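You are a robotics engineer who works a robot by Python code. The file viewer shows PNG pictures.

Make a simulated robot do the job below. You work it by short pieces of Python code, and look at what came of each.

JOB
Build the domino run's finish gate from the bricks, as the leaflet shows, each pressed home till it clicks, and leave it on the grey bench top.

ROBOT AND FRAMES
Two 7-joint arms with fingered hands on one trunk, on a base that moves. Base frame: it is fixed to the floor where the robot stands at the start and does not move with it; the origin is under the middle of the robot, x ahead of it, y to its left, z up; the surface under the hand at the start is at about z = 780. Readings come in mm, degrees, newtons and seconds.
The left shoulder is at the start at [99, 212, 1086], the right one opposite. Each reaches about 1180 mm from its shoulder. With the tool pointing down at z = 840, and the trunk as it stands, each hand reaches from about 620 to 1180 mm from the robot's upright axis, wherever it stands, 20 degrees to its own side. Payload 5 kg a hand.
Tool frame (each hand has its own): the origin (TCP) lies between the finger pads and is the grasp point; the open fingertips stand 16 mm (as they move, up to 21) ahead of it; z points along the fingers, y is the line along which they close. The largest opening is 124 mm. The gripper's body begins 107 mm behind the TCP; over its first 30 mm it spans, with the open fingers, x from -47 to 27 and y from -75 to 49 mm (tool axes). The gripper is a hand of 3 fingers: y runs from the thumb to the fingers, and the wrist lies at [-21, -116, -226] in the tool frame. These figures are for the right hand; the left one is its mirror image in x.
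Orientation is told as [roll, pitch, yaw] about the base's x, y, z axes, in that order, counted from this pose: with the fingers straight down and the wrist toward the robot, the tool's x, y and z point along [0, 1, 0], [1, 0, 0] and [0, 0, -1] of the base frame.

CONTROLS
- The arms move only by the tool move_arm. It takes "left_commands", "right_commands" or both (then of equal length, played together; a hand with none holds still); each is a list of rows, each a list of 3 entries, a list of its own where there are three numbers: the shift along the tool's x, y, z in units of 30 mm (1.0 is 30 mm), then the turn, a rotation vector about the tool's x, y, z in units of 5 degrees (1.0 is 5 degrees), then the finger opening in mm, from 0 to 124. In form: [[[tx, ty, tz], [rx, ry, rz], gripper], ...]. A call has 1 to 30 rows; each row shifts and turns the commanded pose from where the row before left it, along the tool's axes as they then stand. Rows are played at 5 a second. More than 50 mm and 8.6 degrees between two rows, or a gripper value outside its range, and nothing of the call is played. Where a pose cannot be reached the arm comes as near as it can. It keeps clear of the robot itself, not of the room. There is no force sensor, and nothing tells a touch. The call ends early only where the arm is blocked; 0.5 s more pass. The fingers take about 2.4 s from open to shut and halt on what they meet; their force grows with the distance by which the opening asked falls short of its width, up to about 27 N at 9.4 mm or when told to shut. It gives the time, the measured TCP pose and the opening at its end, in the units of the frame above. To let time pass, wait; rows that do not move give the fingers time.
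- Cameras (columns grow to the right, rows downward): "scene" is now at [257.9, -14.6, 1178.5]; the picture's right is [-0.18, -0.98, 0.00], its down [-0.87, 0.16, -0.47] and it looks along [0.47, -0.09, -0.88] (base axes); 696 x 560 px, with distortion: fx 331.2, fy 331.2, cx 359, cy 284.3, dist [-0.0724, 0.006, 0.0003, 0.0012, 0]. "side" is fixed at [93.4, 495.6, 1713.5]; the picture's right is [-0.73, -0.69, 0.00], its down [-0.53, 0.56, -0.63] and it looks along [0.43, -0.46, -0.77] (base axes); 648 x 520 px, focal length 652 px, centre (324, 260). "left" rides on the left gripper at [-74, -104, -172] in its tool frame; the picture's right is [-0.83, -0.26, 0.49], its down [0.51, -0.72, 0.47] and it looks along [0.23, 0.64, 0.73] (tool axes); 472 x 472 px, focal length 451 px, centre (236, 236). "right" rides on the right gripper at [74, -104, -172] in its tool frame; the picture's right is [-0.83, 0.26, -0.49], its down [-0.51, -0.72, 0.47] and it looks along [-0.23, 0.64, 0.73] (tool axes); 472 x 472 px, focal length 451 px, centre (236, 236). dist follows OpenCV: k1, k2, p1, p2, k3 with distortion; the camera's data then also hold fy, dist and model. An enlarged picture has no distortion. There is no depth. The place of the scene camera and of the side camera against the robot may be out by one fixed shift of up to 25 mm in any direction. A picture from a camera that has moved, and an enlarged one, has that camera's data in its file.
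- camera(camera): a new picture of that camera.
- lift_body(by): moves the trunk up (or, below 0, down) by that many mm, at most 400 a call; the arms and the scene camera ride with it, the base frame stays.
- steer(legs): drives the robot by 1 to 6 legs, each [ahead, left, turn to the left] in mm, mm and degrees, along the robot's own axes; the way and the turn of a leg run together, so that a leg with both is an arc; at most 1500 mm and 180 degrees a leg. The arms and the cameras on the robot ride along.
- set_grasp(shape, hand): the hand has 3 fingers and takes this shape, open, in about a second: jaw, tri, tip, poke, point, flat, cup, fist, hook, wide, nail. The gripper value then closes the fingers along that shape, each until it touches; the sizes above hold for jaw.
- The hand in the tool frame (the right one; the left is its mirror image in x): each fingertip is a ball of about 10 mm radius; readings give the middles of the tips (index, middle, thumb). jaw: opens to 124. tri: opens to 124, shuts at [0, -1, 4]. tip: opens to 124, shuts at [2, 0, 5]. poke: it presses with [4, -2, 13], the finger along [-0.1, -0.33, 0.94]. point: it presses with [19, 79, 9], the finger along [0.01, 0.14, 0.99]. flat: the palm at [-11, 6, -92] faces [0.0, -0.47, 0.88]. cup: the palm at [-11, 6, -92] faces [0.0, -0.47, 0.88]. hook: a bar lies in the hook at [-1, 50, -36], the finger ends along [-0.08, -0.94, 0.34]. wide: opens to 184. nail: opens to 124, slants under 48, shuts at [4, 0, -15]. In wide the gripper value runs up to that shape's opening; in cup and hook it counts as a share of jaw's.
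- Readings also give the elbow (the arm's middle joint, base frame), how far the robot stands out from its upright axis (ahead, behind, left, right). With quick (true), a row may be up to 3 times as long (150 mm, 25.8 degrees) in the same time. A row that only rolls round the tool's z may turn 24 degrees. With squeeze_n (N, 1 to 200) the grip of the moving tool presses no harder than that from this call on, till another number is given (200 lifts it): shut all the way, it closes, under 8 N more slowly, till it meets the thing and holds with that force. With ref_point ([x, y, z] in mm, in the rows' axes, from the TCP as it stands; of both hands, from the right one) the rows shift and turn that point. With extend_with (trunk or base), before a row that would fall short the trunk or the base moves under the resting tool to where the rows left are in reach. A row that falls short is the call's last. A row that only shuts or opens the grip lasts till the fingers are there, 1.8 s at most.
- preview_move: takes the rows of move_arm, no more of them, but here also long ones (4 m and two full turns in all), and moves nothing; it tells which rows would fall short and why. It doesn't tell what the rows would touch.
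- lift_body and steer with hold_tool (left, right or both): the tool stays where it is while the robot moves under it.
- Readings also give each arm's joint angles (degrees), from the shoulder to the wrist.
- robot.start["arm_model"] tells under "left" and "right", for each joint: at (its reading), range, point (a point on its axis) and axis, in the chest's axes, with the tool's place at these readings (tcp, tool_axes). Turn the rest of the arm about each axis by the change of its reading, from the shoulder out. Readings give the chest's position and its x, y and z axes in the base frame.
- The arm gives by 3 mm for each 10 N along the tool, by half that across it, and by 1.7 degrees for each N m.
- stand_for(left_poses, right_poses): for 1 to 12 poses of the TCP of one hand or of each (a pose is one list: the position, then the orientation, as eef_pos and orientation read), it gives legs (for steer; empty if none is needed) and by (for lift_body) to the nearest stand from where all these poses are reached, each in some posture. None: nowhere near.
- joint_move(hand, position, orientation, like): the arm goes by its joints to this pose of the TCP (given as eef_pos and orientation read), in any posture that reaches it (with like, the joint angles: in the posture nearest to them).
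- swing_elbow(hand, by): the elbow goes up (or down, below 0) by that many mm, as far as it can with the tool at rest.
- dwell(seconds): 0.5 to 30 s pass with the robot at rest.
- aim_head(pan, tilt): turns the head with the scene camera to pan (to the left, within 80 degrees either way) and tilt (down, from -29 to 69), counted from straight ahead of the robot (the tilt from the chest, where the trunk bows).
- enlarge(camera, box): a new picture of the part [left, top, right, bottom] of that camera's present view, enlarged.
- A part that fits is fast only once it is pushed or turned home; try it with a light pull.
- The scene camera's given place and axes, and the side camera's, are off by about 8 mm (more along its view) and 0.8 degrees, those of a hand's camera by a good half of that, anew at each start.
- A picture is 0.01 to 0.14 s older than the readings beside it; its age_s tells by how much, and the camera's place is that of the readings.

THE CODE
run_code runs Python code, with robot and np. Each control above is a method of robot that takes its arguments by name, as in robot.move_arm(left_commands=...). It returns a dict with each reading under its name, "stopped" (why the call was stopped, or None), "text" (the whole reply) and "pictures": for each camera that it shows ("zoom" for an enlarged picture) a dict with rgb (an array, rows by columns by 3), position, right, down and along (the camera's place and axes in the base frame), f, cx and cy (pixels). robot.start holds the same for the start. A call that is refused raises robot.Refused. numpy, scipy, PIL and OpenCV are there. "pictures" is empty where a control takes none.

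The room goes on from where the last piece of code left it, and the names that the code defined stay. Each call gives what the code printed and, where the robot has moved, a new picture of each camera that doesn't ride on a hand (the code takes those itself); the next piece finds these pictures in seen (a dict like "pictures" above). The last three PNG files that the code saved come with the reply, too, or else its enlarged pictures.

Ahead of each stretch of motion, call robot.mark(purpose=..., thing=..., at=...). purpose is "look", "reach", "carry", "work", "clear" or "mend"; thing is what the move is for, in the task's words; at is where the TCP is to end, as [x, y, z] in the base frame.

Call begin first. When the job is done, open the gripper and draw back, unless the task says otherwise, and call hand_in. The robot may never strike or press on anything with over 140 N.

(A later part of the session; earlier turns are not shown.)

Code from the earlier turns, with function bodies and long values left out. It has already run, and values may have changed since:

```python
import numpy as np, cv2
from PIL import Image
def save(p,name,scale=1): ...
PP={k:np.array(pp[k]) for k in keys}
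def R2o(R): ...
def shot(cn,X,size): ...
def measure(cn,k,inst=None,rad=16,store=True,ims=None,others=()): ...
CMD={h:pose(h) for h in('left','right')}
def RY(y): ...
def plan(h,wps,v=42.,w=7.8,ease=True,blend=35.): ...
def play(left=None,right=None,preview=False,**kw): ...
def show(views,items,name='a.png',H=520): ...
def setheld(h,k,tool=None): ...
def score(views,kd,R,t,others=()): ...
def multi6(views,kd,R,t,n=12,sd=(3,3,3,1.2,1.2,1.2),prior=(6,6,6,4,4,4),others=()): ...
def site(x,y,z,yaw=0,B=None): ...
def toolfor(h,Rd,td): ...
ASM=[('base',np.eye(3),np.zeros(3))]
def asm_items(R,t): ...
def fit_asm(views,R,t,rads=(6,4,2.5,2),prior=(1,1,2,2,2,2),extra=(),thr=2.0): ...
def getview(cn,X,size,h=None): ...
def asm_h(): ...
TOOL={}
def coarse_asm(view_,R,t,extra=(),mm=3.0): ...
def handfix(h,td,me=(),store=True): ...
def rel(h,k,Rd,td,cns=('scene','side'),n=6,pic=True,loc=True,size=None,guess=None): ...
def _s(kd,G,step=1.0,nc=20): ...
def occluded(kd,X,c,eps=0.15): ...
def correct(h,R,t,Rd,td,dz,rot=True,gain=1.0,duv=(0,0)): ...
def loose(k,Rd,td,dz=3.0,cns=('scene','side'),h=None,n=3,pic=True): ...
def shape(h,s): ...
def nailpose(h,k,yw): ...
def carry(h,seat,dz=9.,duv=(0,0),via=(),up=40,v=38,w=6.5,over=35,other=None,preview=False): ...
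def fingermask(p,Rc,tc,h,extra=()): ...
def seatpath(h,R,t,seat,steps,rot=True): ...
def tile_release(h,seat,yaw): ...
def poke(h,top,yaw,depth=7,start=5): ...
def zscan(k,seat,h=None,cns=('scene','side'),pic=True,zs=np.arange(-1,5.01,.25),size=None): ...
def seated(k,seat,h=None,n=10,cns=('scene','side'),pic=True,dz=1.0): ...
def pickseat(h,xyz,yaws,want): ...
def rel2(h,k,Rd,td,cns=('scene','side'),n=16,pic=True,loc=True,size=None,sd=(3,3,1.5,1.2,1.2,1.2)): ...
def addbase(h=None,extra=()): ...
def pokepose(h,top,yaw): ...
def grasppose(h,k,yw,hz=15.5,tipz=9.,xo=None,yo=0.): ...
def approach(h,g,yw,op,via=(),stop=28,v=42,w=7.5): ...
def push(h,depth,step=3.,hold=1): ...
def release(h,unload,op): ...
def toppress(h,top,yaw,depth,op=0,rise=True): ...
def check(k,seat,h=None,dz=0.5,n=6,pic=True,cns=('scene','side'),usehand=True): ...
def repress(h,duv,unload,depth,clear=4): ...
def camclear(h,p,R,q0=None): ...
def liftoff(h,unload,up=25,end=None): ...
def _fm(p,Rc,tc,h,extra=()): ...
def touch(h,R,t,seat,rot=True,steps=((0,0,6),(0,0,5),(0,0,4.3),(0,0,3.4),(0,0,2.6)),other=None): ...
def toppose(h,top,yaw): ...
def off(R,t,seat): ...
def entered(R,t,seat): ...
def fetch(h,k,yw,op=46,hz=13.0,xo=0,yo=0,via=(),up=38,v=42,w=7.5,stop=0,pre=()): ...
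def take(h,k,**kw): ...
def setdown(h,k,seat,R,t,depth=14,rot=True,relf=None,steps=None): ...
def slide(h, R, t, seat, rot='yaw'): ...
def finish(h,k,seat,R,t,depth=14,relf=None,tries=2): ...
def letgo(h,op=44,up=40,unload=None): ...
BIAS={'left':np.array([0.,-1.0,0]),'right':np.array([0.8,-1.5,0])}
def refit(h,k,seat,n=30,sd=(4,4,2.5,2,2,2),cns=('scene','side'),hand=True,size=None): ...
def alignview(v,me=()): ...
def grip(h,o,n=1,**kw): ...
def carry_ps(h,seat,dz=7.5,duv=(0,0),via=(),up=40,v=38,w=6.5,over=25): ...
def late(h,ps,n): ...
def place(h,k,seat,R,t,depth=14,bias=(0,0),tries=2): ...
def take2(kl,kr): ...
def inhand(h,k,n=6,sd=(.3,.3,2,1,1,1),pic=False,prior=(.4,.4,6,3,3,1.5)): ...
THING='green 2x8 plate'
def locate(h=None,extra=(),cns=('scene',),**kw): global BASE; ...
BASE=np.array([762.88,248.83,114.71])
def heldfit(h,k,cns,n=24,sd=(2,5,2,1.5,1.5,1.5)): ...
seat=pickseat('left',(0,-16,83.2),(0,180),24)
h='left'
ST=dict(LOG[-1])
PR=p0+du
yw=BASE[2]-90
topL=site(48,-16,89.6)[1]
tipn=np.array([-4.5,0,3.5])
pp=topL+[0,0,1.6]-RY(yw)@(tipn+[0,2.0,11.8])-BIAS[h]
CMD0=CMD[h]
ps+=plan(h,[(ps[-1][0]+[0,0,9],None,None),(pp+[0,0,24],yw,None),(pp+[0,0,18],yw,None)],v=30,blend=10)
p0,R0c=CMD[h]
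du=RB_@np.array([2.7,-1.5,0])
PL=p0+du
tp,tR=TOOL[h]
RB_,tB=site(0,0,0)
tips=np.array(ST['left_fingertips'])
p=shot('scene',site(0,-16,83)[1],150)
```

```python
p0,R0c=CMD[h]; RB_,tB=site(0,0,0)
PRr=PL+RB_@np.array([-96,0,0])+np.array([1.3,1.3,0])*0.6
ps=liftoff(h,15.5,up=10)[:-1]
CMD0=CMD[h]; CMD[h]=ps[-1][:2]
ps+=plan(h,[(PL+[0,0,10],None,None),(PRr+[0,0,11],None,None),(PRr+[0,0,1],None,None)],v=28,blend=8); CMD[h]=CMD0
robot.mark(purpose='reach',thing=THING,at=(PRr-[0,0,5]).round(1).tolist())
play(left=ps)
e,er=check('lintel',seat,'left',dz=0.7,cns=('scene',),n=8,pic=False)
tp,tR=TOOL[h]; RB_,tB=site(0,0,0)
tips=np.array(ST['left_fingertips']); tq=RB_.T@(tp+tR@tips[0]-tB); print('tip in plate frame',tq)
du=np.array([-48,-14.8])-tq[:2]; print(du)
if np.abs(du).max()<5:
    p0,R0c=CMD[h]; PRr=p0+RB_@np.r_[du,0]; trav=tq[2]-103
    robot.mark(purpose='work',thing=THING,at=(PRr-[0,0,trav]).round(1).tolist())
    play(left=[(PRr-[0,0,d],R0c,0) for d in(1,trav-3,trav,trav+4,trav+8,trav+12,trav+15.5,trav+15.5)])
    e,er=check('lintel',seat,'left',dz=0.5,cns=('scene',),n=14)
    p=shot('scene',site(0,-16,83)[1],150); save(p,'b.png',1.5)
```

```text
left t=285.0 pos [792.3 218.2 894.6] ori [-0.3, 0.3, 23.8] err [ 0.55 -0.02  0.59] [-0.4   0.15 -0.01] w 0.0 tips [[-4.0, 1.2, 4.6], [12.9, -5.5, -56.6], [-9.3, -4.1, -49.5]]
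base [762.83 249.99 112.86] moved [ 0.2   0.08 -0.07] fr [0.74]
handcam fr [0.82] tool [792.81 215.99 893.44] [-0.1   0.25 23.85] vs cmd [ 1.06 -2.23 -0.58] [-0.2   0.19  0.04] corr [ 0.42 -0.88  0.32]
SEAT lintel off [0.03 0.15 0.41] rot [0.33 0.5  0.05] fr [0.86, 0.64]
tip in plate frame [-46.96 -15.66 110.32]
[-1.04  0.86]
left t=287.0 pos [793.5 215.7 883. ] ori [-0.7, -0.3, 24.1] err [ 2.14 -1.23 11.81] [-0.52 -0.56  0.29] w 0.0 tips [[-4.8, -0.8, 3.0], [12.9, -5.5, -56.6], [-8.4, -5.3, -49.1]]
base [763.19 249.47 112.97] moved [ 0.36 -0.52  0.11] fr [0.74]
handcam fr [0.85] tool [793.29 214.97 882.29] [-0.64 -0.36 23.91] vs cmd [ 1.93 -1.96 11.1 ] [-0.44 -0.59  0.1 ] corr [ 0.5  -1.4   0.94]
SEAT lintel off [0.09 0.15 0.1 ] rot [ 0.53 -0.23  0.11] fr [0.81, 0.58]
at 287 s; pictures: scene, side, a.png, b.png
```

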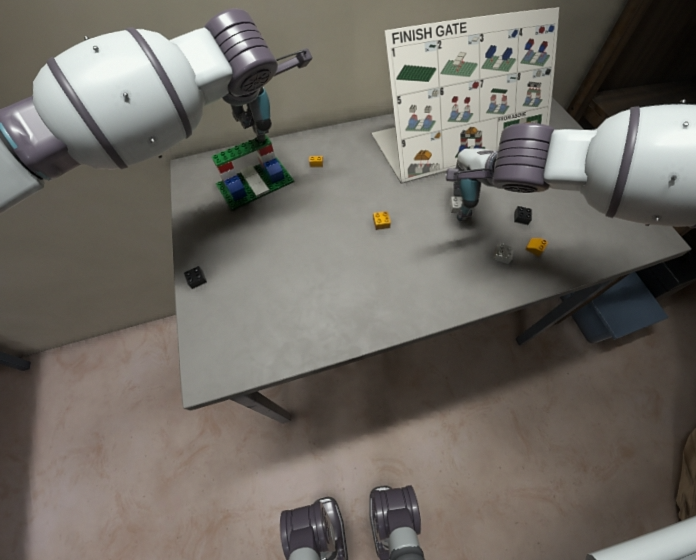

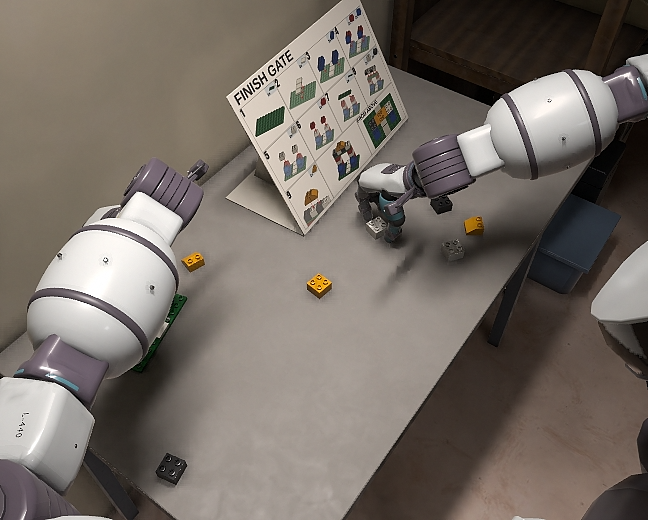

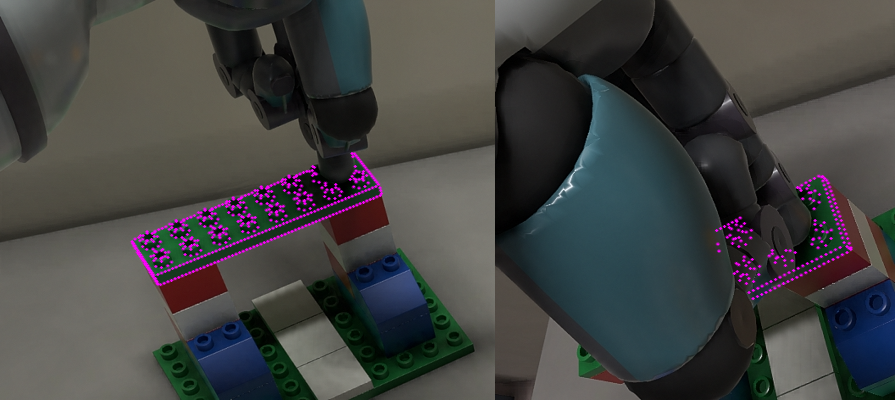

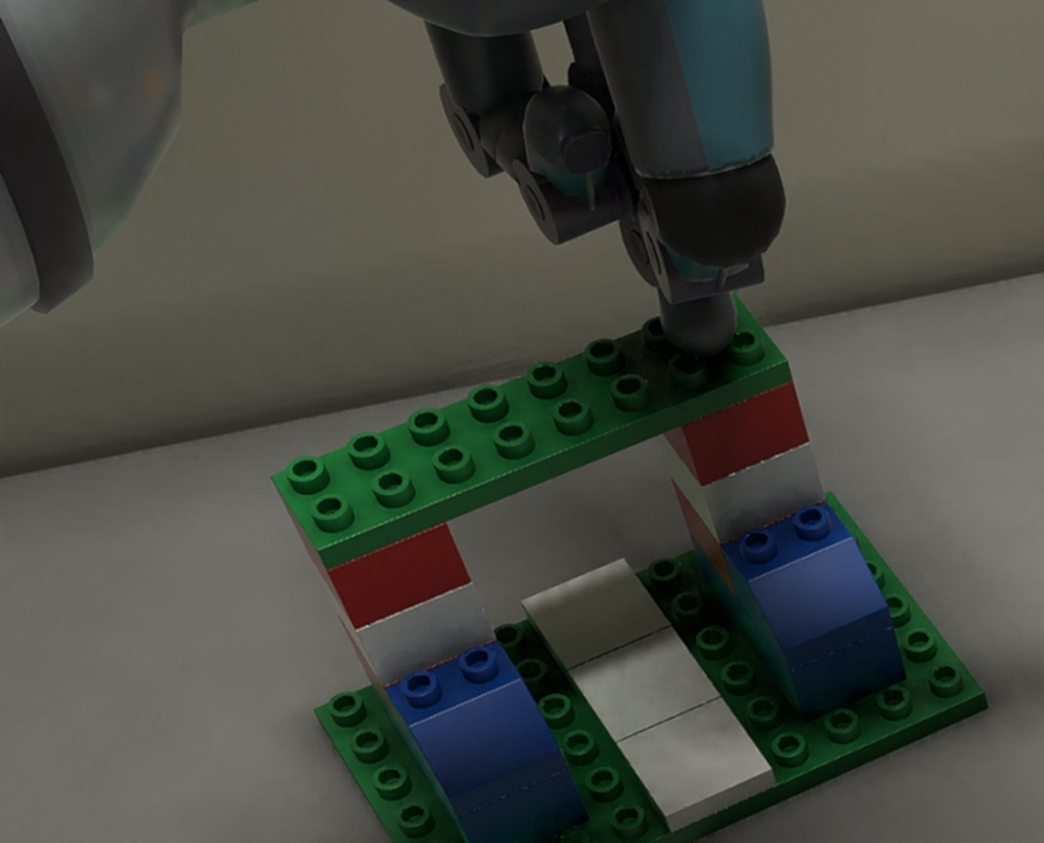

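```python
ASM.append(('lintel',*seat))
print({k:np.round(v,1).tolist() for k,v in PP.items()})
r=robot.enlarge(camera='side',box=[290,120,410,240]); Image.fromarray(r['pictures']['zoom']['rgb']).resize((1000,1000*r['pictures']['zoom']['rgb'].shape[0]//r['pictures']['zoom']['rgb'].shape[1])).save('a.png')
r=robot.enlarge(camera='scene',box=[385,75,555,190]); Image.fromarray(r['pictures']['zoom']['rgb']).resize((1200,1200*r['pictures']['zoom']['rgb'].shape[0]//r['pictures']['zoom']['rgb'].shape[1])).save('b.png')
```

```text
{'base': [758.5, 255.8, 112.8], 'lintel': [604.5, 115.6, 93.8], 't1': [666.8, 9.0, 27.1], 't2': [468.5, -3.0, 19.5], 't3': [691.5, -523.0, 87.9], 'B1': [585.1, 245.0, 47.5], 'B2': [533.0, -504.3, 2.9], 'bs1': [523.5, -117.0, 106.4], 'bs2': [678.5, -373.6, 288.7], 'r1': [445.9, 298.2, 47.5], 'r2': [403.9, 59.8, 6.0], 'r3': [349.4, 140.9, 84.8], 'r4': [626.9, -302.4, 51.8], 'w1': [686.3, 386.9, 85.6], 'w2': [480.7, 96.3, 18.3], 'w3': [607.8, -194.7, 77.8], 'w4': [469.2, -246.9, 61.6], 'k1': [522.3, 372.2, 20.1], 'k2': [556.3, -330.0, 65.4], 'os1': [805.8, 98.3, 350.7], 'os2': [475.4, -325.3, 43.7], 'o': [593.8, -17.6, -0.3]}
at 287 s; pictures: a.png, b.png
```

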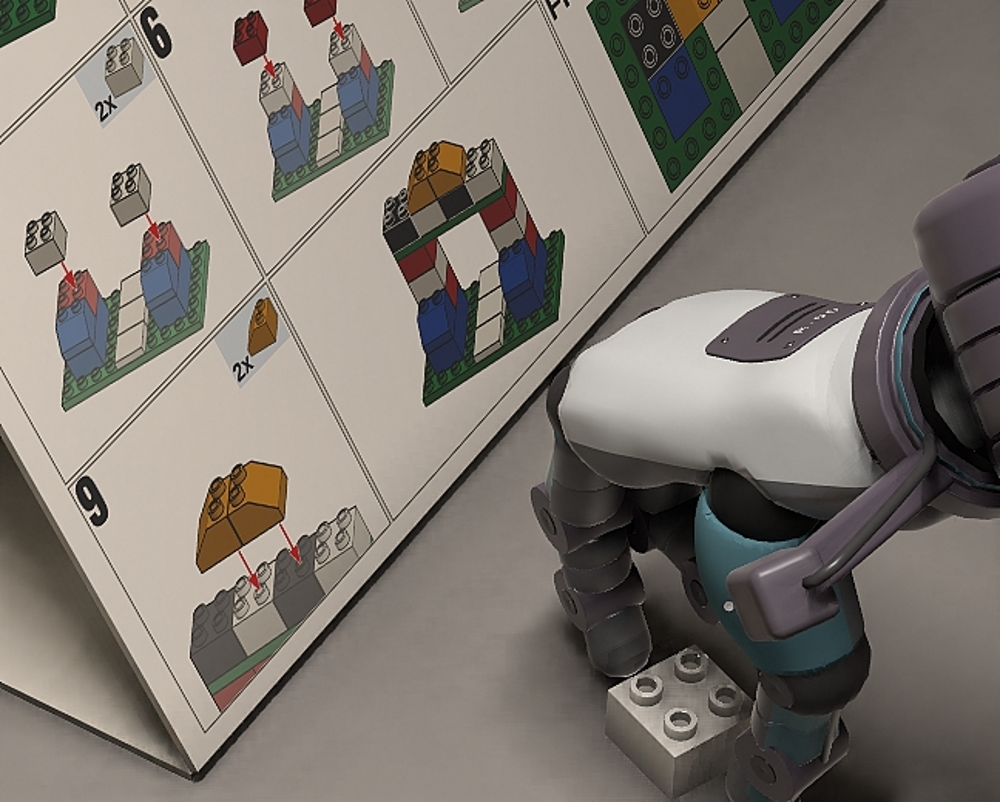

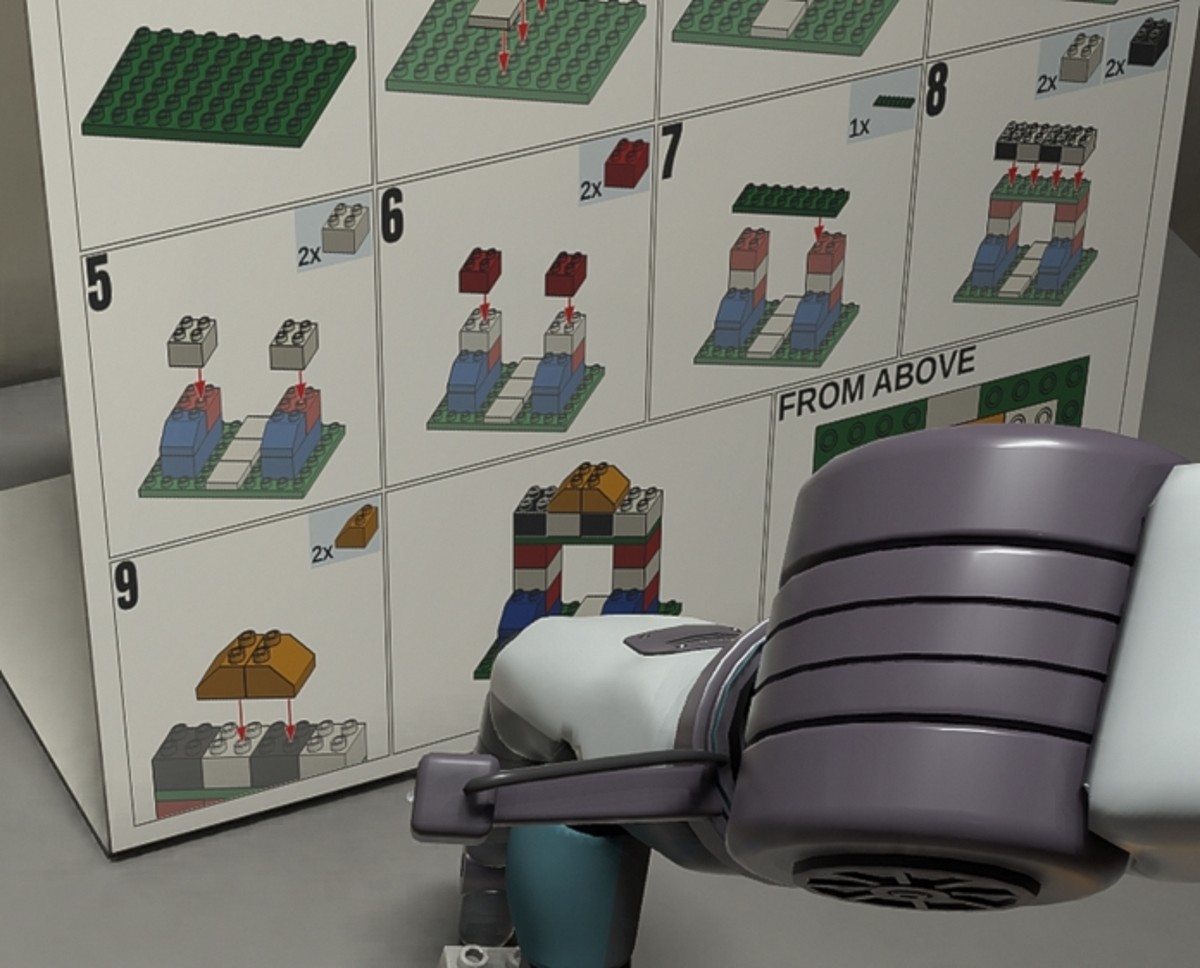

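```python
h='left'
p0,R0c=CMD[h]
ps=[(p0+[0,0,d],R0c,0) for d in(7,14,24,38,48)]
robot.mark(purpose='clear',thing=THING,at=(p0+[0,0,48]).round(1).tolist())
play(left=ps)
THING='black 2x2 brick'
g=grasppose('left','k1',20,hz=12.8,tipz=4.2,xo=-1)
robot.mark(purpose='reach',thing='black and white 2x2 bricks',at=g.round(1).tolist())
shape('left','tip')
psl,g=fetch('left','k1',PP['k1'][2],op=46,hz=12.8,xo=-1,up=0,via=[(np.array([660,290,915.]),None,70)],stop=24)
print(len(psl),play(left=psl,preview=True)[:100])
setheld('right','w3',(CMD['right'][0]+BIAS['right'],CMD['right'][1]))
play(left=psl,right=[(*CMD['right'],0)]*len(psl))
inhand('right','w3',n=8,sd=(1,1,1,1,1,1),pic=False)
ims=[]; x=measure('left','k1',store=False,ims=ims); x2=measure('scene','k1',store=False,ims=ims); Image.fromarray(np.hstack([i[:300] for i in ims])).save('a.png'); print(x,x2,PP['k1'])
```

```text
left t=288.5 pos [791.6 214.2 919.3] ori [-0.4, 0.2, 23.9] err [ 0.24 -2.73  0.11] [-0.45  0.02  0.09] w 0.0 tips [[-4.4, 1.2, 4.0], [12.9, -5.5, -56.6], [-9.3, -4.1, -50.0]]
11 every row is in reach
left fingertips at the last pose, as now bent (base frame): [[581.0, 393.0, 81
left t=292.1 pos [521.8 374.  821. ] ori [0.1, 0.2, 20.0] err [ 0.55 -0.17  1.49] [ 0.03  0.22 -0.07] w 46.0 tips [[-1.5, 31.7, 5.7], [12.9, -5.5, -56.6], [1.0, -33.5, 3.7]]
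right t=292.1 pos [ 608.1 -197.4  796.9] ori [-0.1, 0.0, -12.2] err [ 1.32 -1.75  1.39] [-0.1   0.02 -0.04] w 26.0 tips [[2.5, 21.0, 4.8], [-12.1, -3.6, -70.5], [-0.7, -23.9, 3.8]]
held w3 [ 607.18 -194.27  779.89] [ 0.57  0.24 79.58] in tool [ 2.6  -1.55 16.98] [0.74]
left k1 score 6.7 d [-1.65  0.69  0.08] dz -0.8 e 0.28 fr 0.82
scene k1 score 5.6 d [-0.08  0.09 -0.2 ] dz 0.3 e 0.26 fr 0.62
[520.64 372.94 778.51  20.14] [522.22 372.34 778.51  19.87] [522.3  372.25  20.07]
at 292 s; pictures: scene, side, a.png
```

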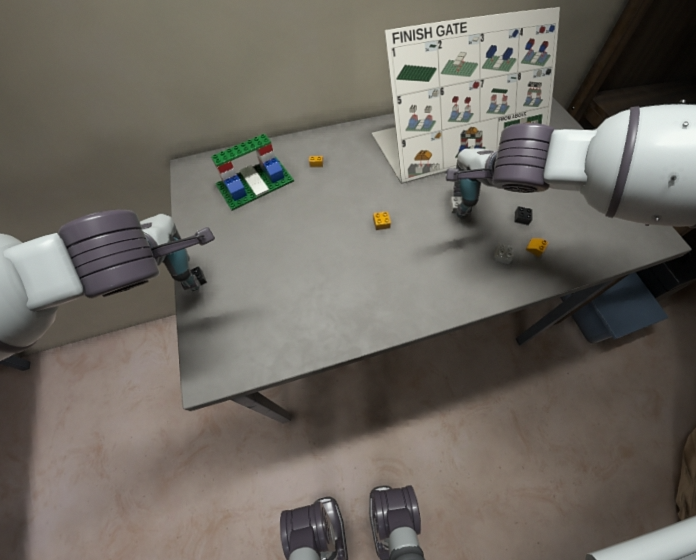

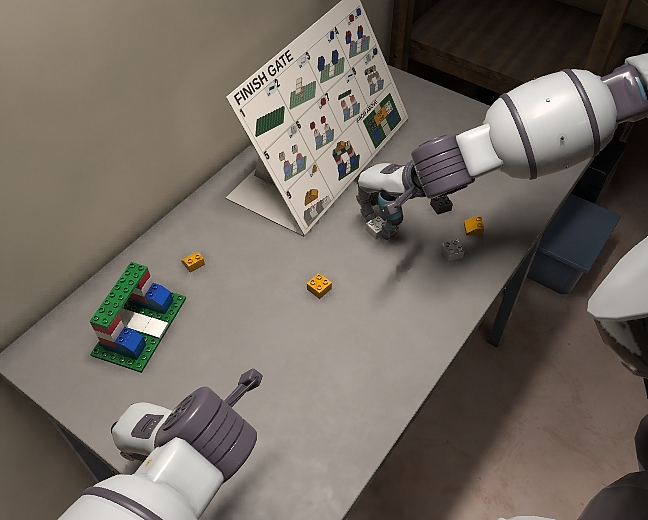

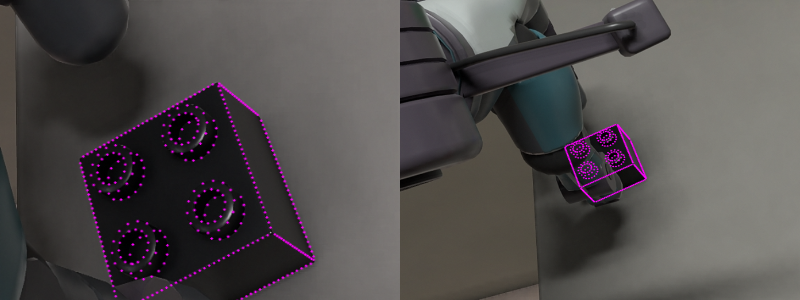

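```python
sl=ASM[-1][1:]
e,er=check('lintel',sl,None,dz=0.3,n=8,pic=False)
p=shot('side',site(0,-16,83)[1],150); save(p,'b.png',1.5)
THING='white 2x2 brick'
seat=pickseat('right',(16,-16,89.6),(0,90,180,270),24)
psr=carry_ps('right',seat,dz=8.5,via=[(np.array([600,-90,890.]),None,None),(np.array([690,110,925.]),10,None)])
g2=g+np.array([-0.7,0.4,0])
psl=[(g2+[0,0,d],RY(PP['k1'][2]),46) for d in(14,6,1.5,0,0)]
print(len(psr),psr[-1][0],R2o(psr[-1][1]),play(right=psr,left=psl,preview=True)[:300])
```

```text
base [764.51 249.91 113.66] moved [1.31 0.44 0.69] fr [0.8]
SEAT lintel off [0.18 0.2  0.41] rot [ 0.19 -0.15  0.1 ] fr [0.86, 0.94]
21 [774.43 270.13 893.61] [ 0.03 -0.61 21.96] every row is in reach
left fingertips at the last pose, as now bent (base frame): [[552.0, 383.0, 791.0], [512.0, 384.0, 853.0], [489.0, 361.0, 792.0]]
right fingertips at the last pose, as now bent (base frame): [[794.0, 279.0, 890.0], [776.0, 257.0, 966.0], [753.0, 260.0, 891.0]]
at 292 s; pictures: scene, side, b.png
```

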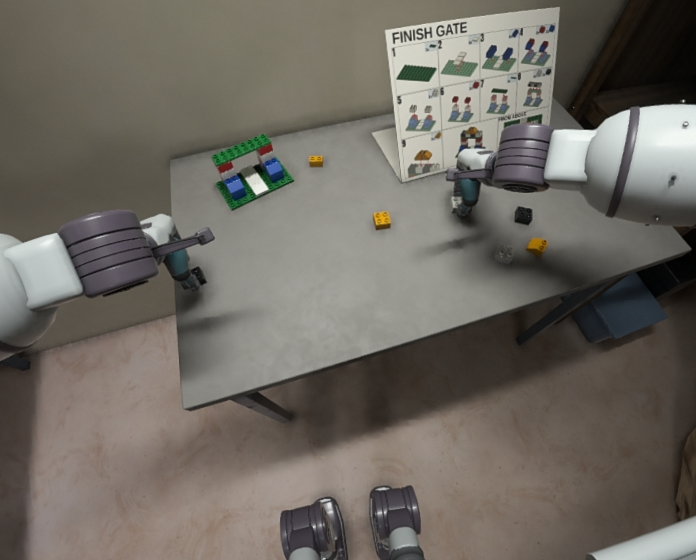

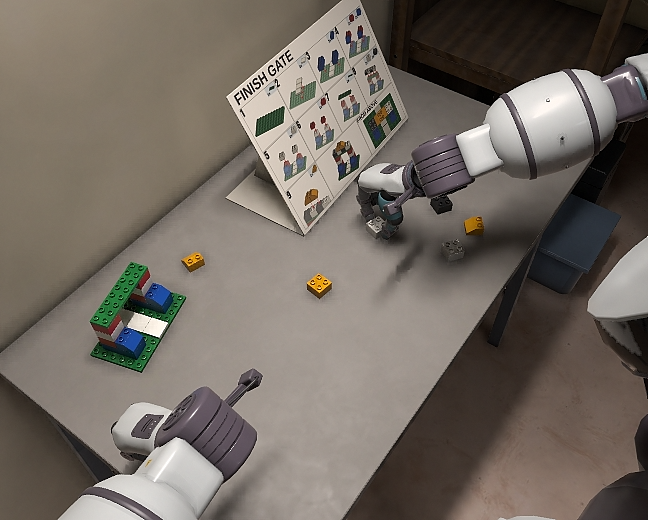

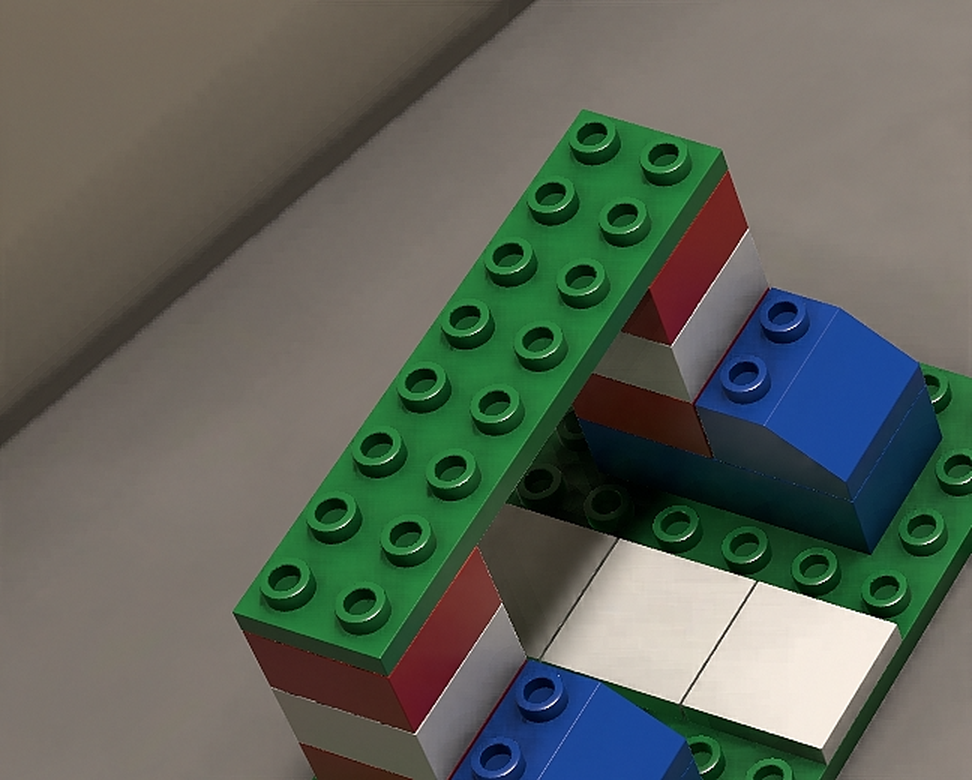

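```python
PP['k1'][:2]=PP['k1'][:2]+np.array([-0.7,0.4])
psl=psl+[(psl[-1][0],psl[-1][1],0)]*(len(psr)-len(psl))
setheld('left','k1',(psl[-1][0]+BIAS['left'],psl[-1][1]))
play(right=psr,left=psl)
inhand('left','k1',n=8,sd=(1,1,1,1,1,1),pic=False)
R,t=rel('right','w3',*seat,n=12)
```

```text
left t=296.6 pos [521.4 373.3 796.8] ori [0.1, 0.2, 20.0] err [ 0.85 -1.27  1.29] [ 0.03  0.22 -0.07] w 26.5 tips [[-1.6, 21.3, 4.4], [13.0, -3.6, -71.3], [0.2, -22.8, 2.2]]
right t=296.6 pos [774.2 269.3 894.2] ori [0.0, -0.7, 22.0] err [-0.23 -0.83  0.59] [ 0.   -0.09  0.04] w 25.4 tips [[2.5, 21.0, 4.8], [-11.7, -3.9, -72.1], [1.3, -24.6, 3.0]]
held k1 [521.55 372.21 778.66] [ 0.1   0.86 18.07] in tool [-0.37  0.69 17.36] [0.78]
base [764.56 250.04 113.67] moved [0.06 0.12 0.01] fr [0.78]
handcam fr [0.7] tool [775.75 268.23 894.23] [-0.17 -0.79 22.09] vs cmd [ 1.33 -1.9   0.63] [-0.12 -0.24  0.12] corr [ 0.55 -0.34  0.82]
OFF (u,v,z) [-0.91 -0.73  8.54] rot [ 0.42  0.07 -1.65] in tool [ 2.95 -1.14 17.55] fr [0.67, 0.68, 0.87] sd [0.13 0.05 0.15]
at 297 s; pictures: scene, side, a.png
```

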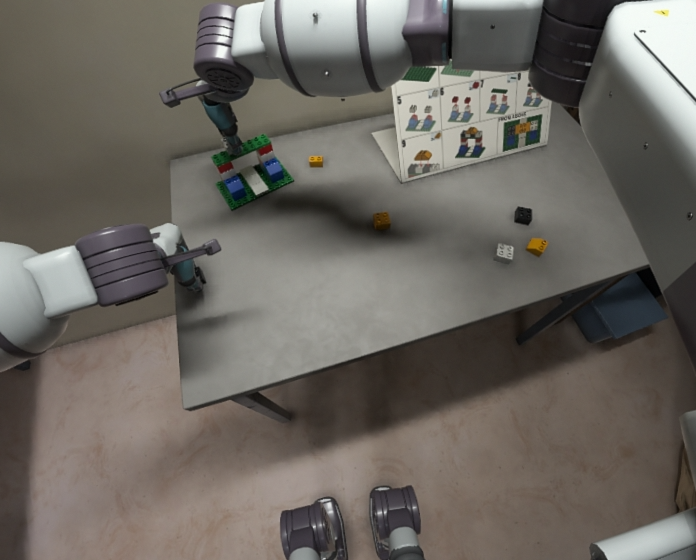

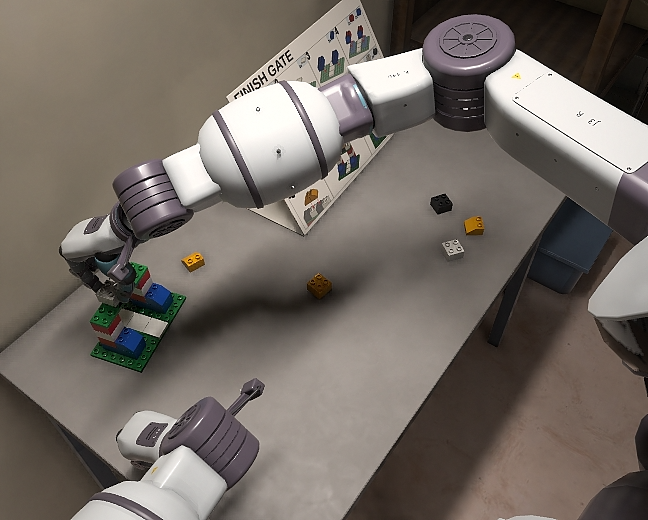

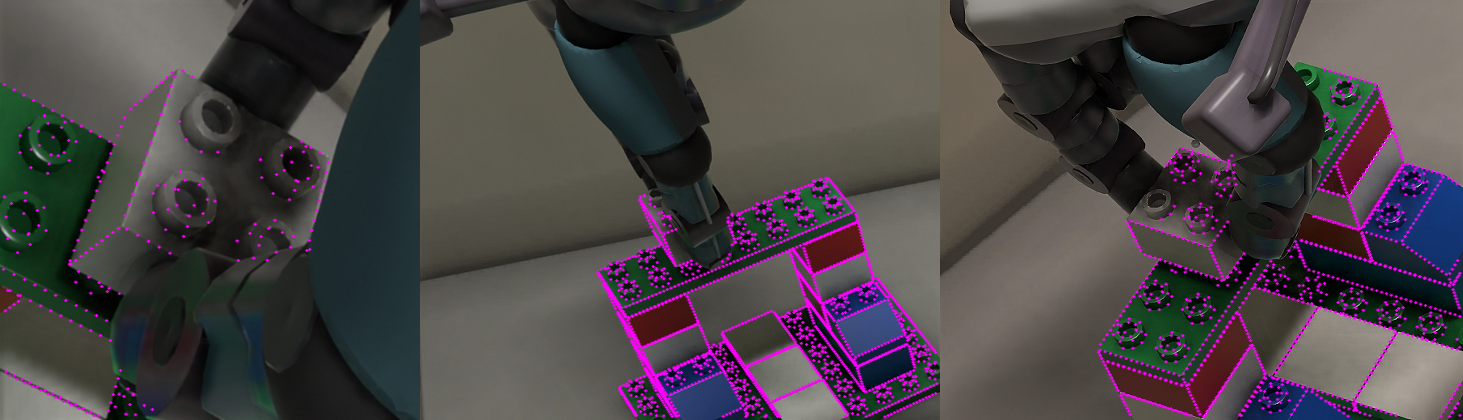

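```python
R,t=place('right','w3',seat,R,t,depth=15)
```

```text
right t=298.0 pos [774.2 270.1 889. ] ori [0.0, -0.7, 23.5] err [ 0.85 -0.55  1.33] [-0.23  0.26 -0.12] w 25.4 tips [[2.5, 21.0, 4.8], [-11.7, -3.9, -72.1], [1.3, -24.6, 3.0]]
base [764.96 249.88 113.54] moved [ 0.39 -0.16 -0.13] fr [0.79]
handcam fr [0.68] tool [775.05 268.41 889.26] [-0.15 -0.73 23.56] vs cmd [ 1.7  -2.25  1.6 ] [-0.36  0.18 -0.06] corr [-0.4  -1.36 -0.12]
OFF (u,v,z) [-0.08  0.06  3.51] rot [ 0.6  -0.12 -0.21] in tool [ 3.01 -0.94 17.62] fr [0.76, 0.75, 0.93] sd [0.12 0.04 0.14]
right t=299.5 pos [772.9 269.2 885.3] ori [0.1, -1.2, 23.4] err [-0.45 -1.45 12.63] [ 0.06 -0.15 -0.22] w 25.6 tips [[2.5, 21.0, 4.8], [-11.7, -3.9, -72.1], [0.6, -24.5, 2.9]]
base [765.03 249.95 113.57] moved [0.07 0.07 0.03] fr [0.78]
handcam fr [0.68] tool [774.8  268.73 884.55] [-0.05 -1.2  23.52] vs cmd [ 1.44 -1.92 11.89] [-0.08 -0.22 -0.1 ] corr [ 0.96 -0.21 -0.01]
OFF (u,v,z) [-0.1  -0.02 -0.13] rot [ 0.37  0.21 -0.23] in tool [ 2.61 -0.79 16.55] fr [0.66, 0.73, 0.86] sd [0.13 0.04 0.15]
at 300 s; pictures: scene, side, a.png
```

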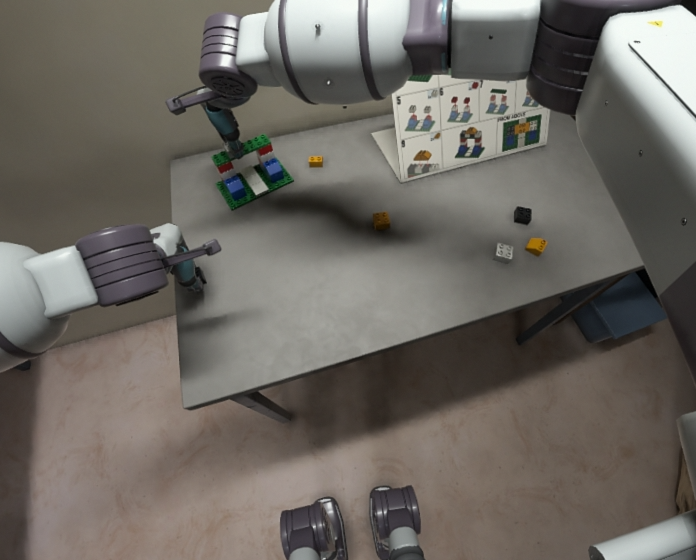

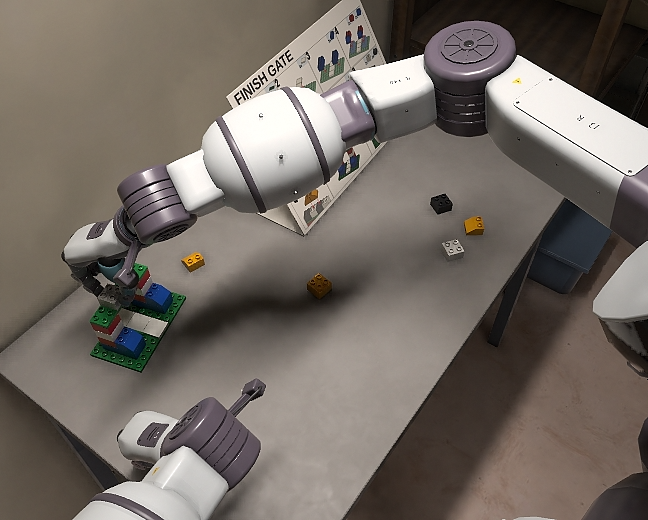

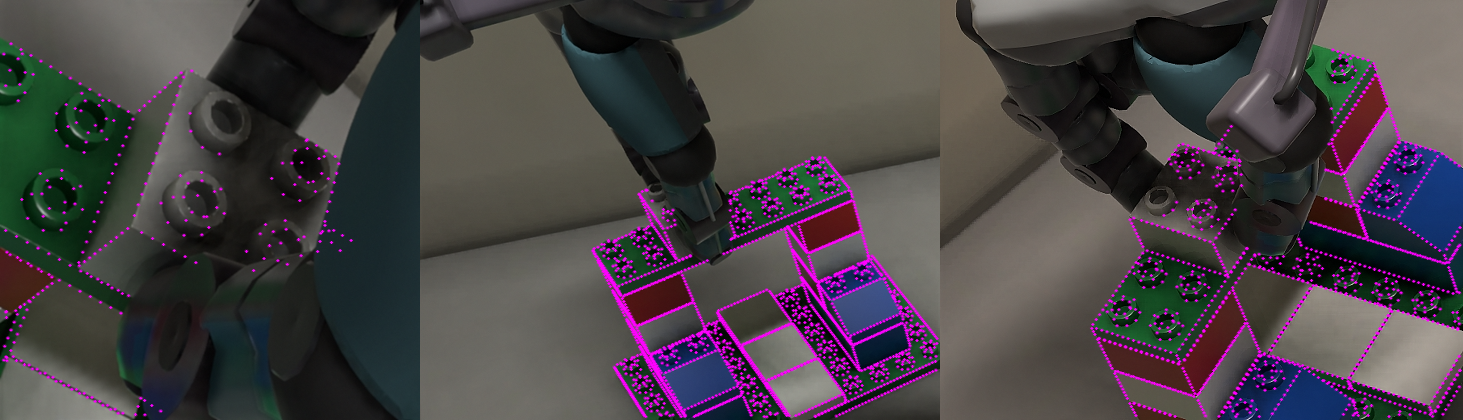

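```python
ASM.append(('w3',*seat))
letgo('right',up=0)
psr,g=fetch('right','k2',PP['k2'][2]-90,op=46,hz=12.8,xo=2,up=38,via=[(np.array([690,110,925.]),10,None),(np.array([590,-110,890.]),-10,None)],stop=24)
THING='black 2x2 brick'
seat=pickseat('left',(48,-16,89.6),(0,90,180,270),24)
psl=carry_ps('left',seat,dz=8.5,duv=(3,0),via=[(np.array([640,335,915.]),None,None)])
psl=late('left',psl,len(psr))
print(len(psr),len(psl),play(left=psl,right=psr,preview=True)[:60])
print([round(np.linalg.norm(a[0]-b[0])) for a,b in zip(psl,psr)])
play(left=psl,right=psr)
R,t=rel('left','k1',*seat,n=12,cns=('scene',))
x=measure('right','k2',store=False); x2=measure('side','k2',store=False)
```

```text
right t=301.4 pos [772.9 269.1 885.4] ori [0.0, -0.9, 23.6] err [-0.45 -1.55  1.15] [-0.15  0.08 -0.02] w 45.2 tips [[-0.2, 31.8, 4.5], [-13.0, -4.3, -57.4], [0.4, -33.3, 4.4]]
20 20 every row is in reach
left fingertips at the last pose, as n
[295, 300, 304, 312, 326, 337, 343, 350, 365, 389, 419, 456, 496, 538, 579, 618, 656, 669, 670, 671]
left t=305.9 pos [759.8 300.7 893.8] ori [0.1, -0.5, 25.1] err [ 2.19 -3.36 -0.16] [ 0.15  0.25 -0.33] w 26.4 tips [[-1.6, 21.3, 4.4], [13.0, -3.6, -71.3], [-0.2, -22.4, 3.4]]
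right t=305.9 pos [ 554.1 -333.4  818.9] ori [-0.1, 0.0, -24.8] err [-0.83 -2.67 -0.61] [-0.09  0.04 -0.17] w 45.7 tips [[-0.2, 31.8, 4.5], [-12.7, -4.1, -56.7], [-0.8, -34.0, 3.8]]
base [765.   249.47 113.59] moved [-0.03 -0.48  0.01] fr [0.79]
handcam fr [0.83] tool [759.28 300.57 893.53] [ 0.09 -0.45 25.26] vs cmd [ 1.66 -3.5  -0.43] [ 0.13  0.29 -0.17] corr [ 0.56 -1.68  0.67]
OFF (u,v,z) [0.04 0.15 8.22] rot [0.43 0.12 1.6 ] in tool [-1.13  0.48 17.19] fr [0.77, 0.83] sd [0.1  0.08 0.11]
right k2 score 6.3 d [-0.22  0.11 -0.11] dz -1.2 e 0.26 fr 0.79
side k2 score 6.8 d [-0.07 -0.    0.02] dz -2.6 e 0.25 fr 0.85
at 306 s; pictures: scene, side, a.png
```

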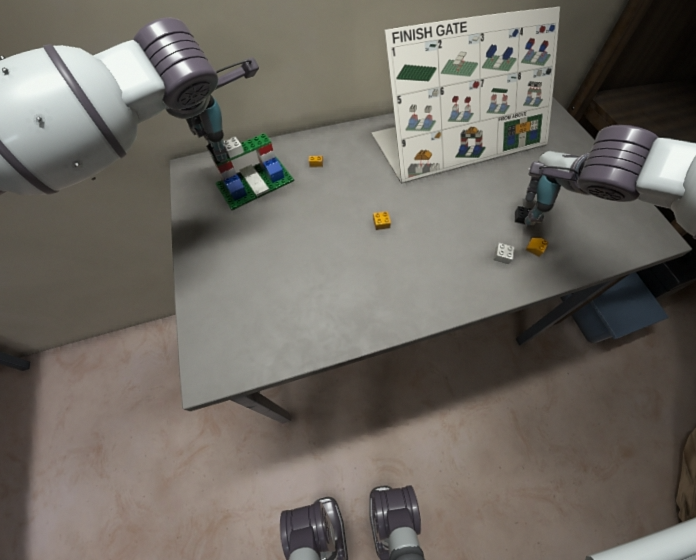

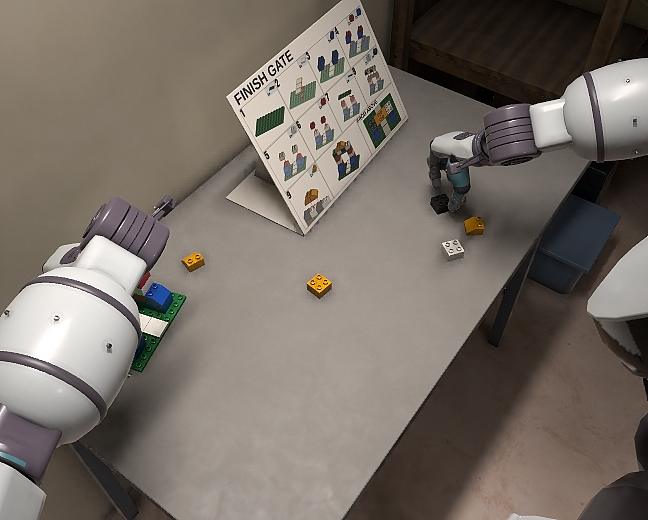

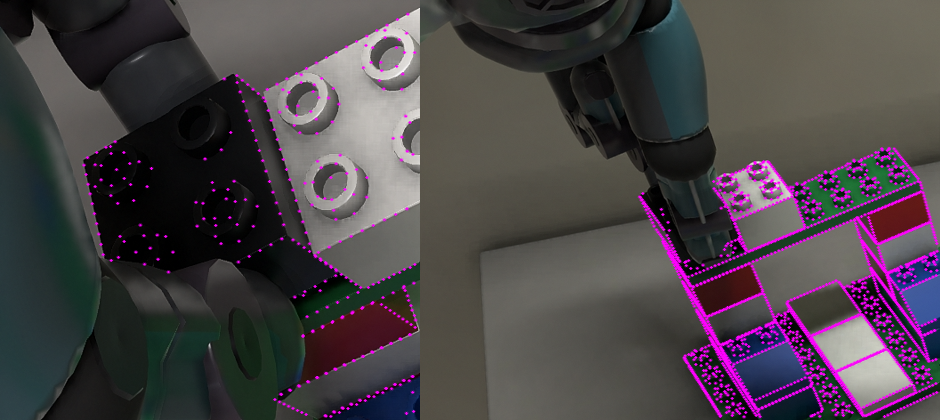

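```python
def place2(h,k,seat,R,t,depth=15,bias=(0,0),cns=('scene',),tries=2,other=None):
    e,er=off(R,t,seat); z0=min(e[2],7.5)
    touch(h,R,t,seat,steps=[(*bias,z) for z in(max(z0-.7,5.4),5.2,4.4,3.4,2.6)],other=other)
    rf=lambda h,k,a,b,n=6,pic=True: rel(h,k,a,b,n=n,pic=pic,cns=cns)
    R,t=rf(h,k,*seat,n=8)
    return finish(h,k,seat,R,t,depth=depth,tries=tries,relf=rf)
R,t=place2('left','k1',seat,R,t,bias=(0.15,0))
```

```text
left t=307.1 pos [758.4 301.6 890.2] ori [-0.4, -0.9, 23.5] err [ 0.78 -2.57  1.86] [-0.41  0.03 -0.34] w 26.5 tips [[-1.6, 21.3, 4.4], [13.0, -3.6, -71.3], [-0.2, -22.4, 3.4]]
base [764.96 249.84 113.58] moved [-0.04  0.37 -0.01] fr [0.79]
handcam fr [0.82] tool [759.07 300.97 888.57] [-0.21 -0.93 23.74] vs cmd [ 1.45 -3.19  0.24] [-0.23  0.08 -0.1 ] corr [ 0.28 -0.73  0.73]
OFF (u,v,z) [-0.1   0.22  3.59] rot [-0.14  0.44 -0.02] in tool [-1.26  0.44 16.89] fr [0.77, 0.72] sd [0.11 0.09 0.12]
left t=308.3 pos [758.5 300.  884.1] ori [-0.4, -1.1, 23.7] err [ 0.88 -4.17 10.76] [-0.33 -0.15 -0.14] w 26.9 tips [[-1.6, 21.3, 4.4], [13.0, -3.6, -71.3], [0.0, -23.1, 2.4]]
base [765.14 249.82 113.58] moved [ 0.18 -0.02  0.01] fr [0.8]
handcam fr [0.82] tool [759.38 300.69 883.89] [-0.48 -1.1  23.76] vs cmd [ 1.76 -3.48 10.56] [-0.41 -0.19 -0.08] corr [ 0.97 -1.17  0.36]
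OFF (u,v,z) [-0.2  -0.    0.03] rot [-0.05 -0.15  0.58] in tool [-1.    0.62 15.77] fr [0.54, 0.58] sd [0.1  0.11 0.13]
at 308 s; pictures: scene, side, a.png
```

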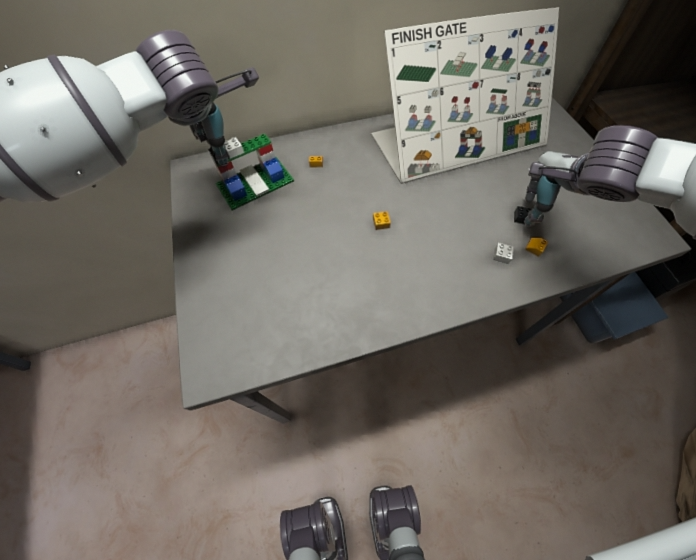

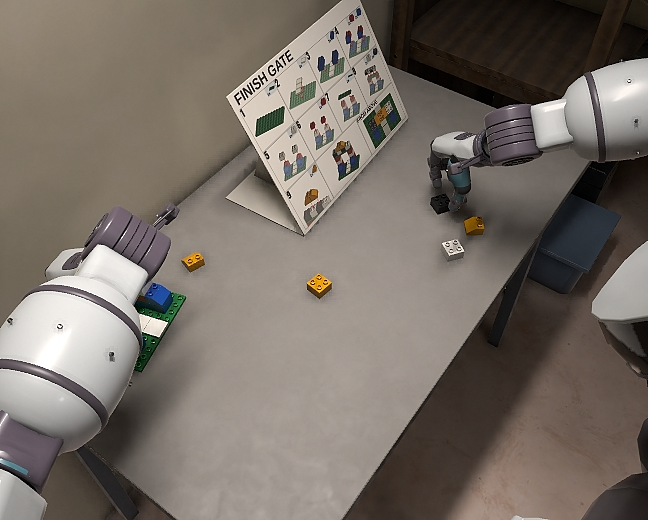

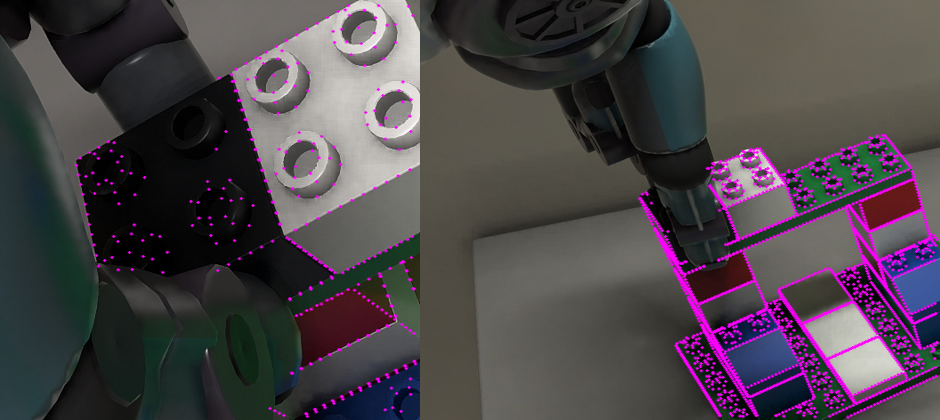

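```python
ASM.append(('k1',*seat))
letgo('left',up=0)
p0=CMD['left'][0]; W=np.array([650,425,935.])
psl=plan('left',[(p0+[0,0,42],None,None),(W,-35,None)],v=36,w=7.5,blend=18)
yk=PP['k2'][2]-90
psr=[(g+[0,0,d],RY(yk),46) for d in(14,6,1.5,0,0)]; psr+=[(g,RY(yk),0)]*max(5,len(psl)-5)
robot.mark(purpose='reach',thing=THING,at=g.round(1).tolist())
print(len(psl),len(psr),play(left=psl,right=psr,preview=True)[:60])
setheld('right','k2',(g+BIAS['right'],RY(yk)))
play(left=psl,right=psr)
if ST['right_width']>31: grip('right',0)
inhand('right','k2',n=8,sd=(1,1,1,1,1,1),pic=False)
for k in('k1','w3'):
    a=[x for x in ASM if x[0]==k][0]; check(k,a[1:],None,dz=0.3,pic=False)
p=shot('side',site(0,-16,93)[1],150); save(p,'b.png',1.5)
```

```text
left t=310.2 pos [759.1 302.8 882.9] ori [-0.3, -0.9, 23.7] err [ 1.48 -1.37 -0.69] [-0.32  0.07 -0.14] w 47.0 tips [[-0.7, 32.0, 5.0], [13.3, -5.1, -58.3], [-0.2, -33.1, 2.5]]
11 11 every row is in reach
left fingertips at the last pose, as n
left t=312.9 pos [651.1 422.1 935.7] ori [0.1, -0.1, -35.3] err [ 1.1 -2.9  0.7] [ 0.02 -0.14 -0.3 ] w 47.1 tips [[-0.7, 32.0, 5.0], [12.5, -5.0, -56.8], [-0.2, -33.1, 2.5]]
right t=312.9 pos [ 554.8 -332.3  796. ] ori [-0.1, 0.0, -24.8] err [-0.13 -1.57  0.49] [-0.09  0.04 -0.17] w 24.9 tips [[4.5, 22.7, 5.3], [-12.9, -4.1, -65.3], [-2.2, -22.2, 2.7]]
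held k2 [ 558.54 -330.09  777.23] [ 1.01  0.17 73.23] in tool [ 2.73  1.42 18.76] [0.75]
base [764.84 249.75 113.56] moved [-0.31 -0.07 -0.02] fr [0.79]
SEAT k1 off [-0.38  0.16  0.13] rot [1.15 0.26 0.  ] fr [0.79, 0.76]
base [764.83 249.75 113.56] moved [-0. -0. -0.] fr [0.79]
SEAT w3 off [-0.09 -0.13  0.01] rot [-0.12 -0.12  0.12] fr [0.94, 0.95]
at 313 s; pictures: scene, side, b.png
```

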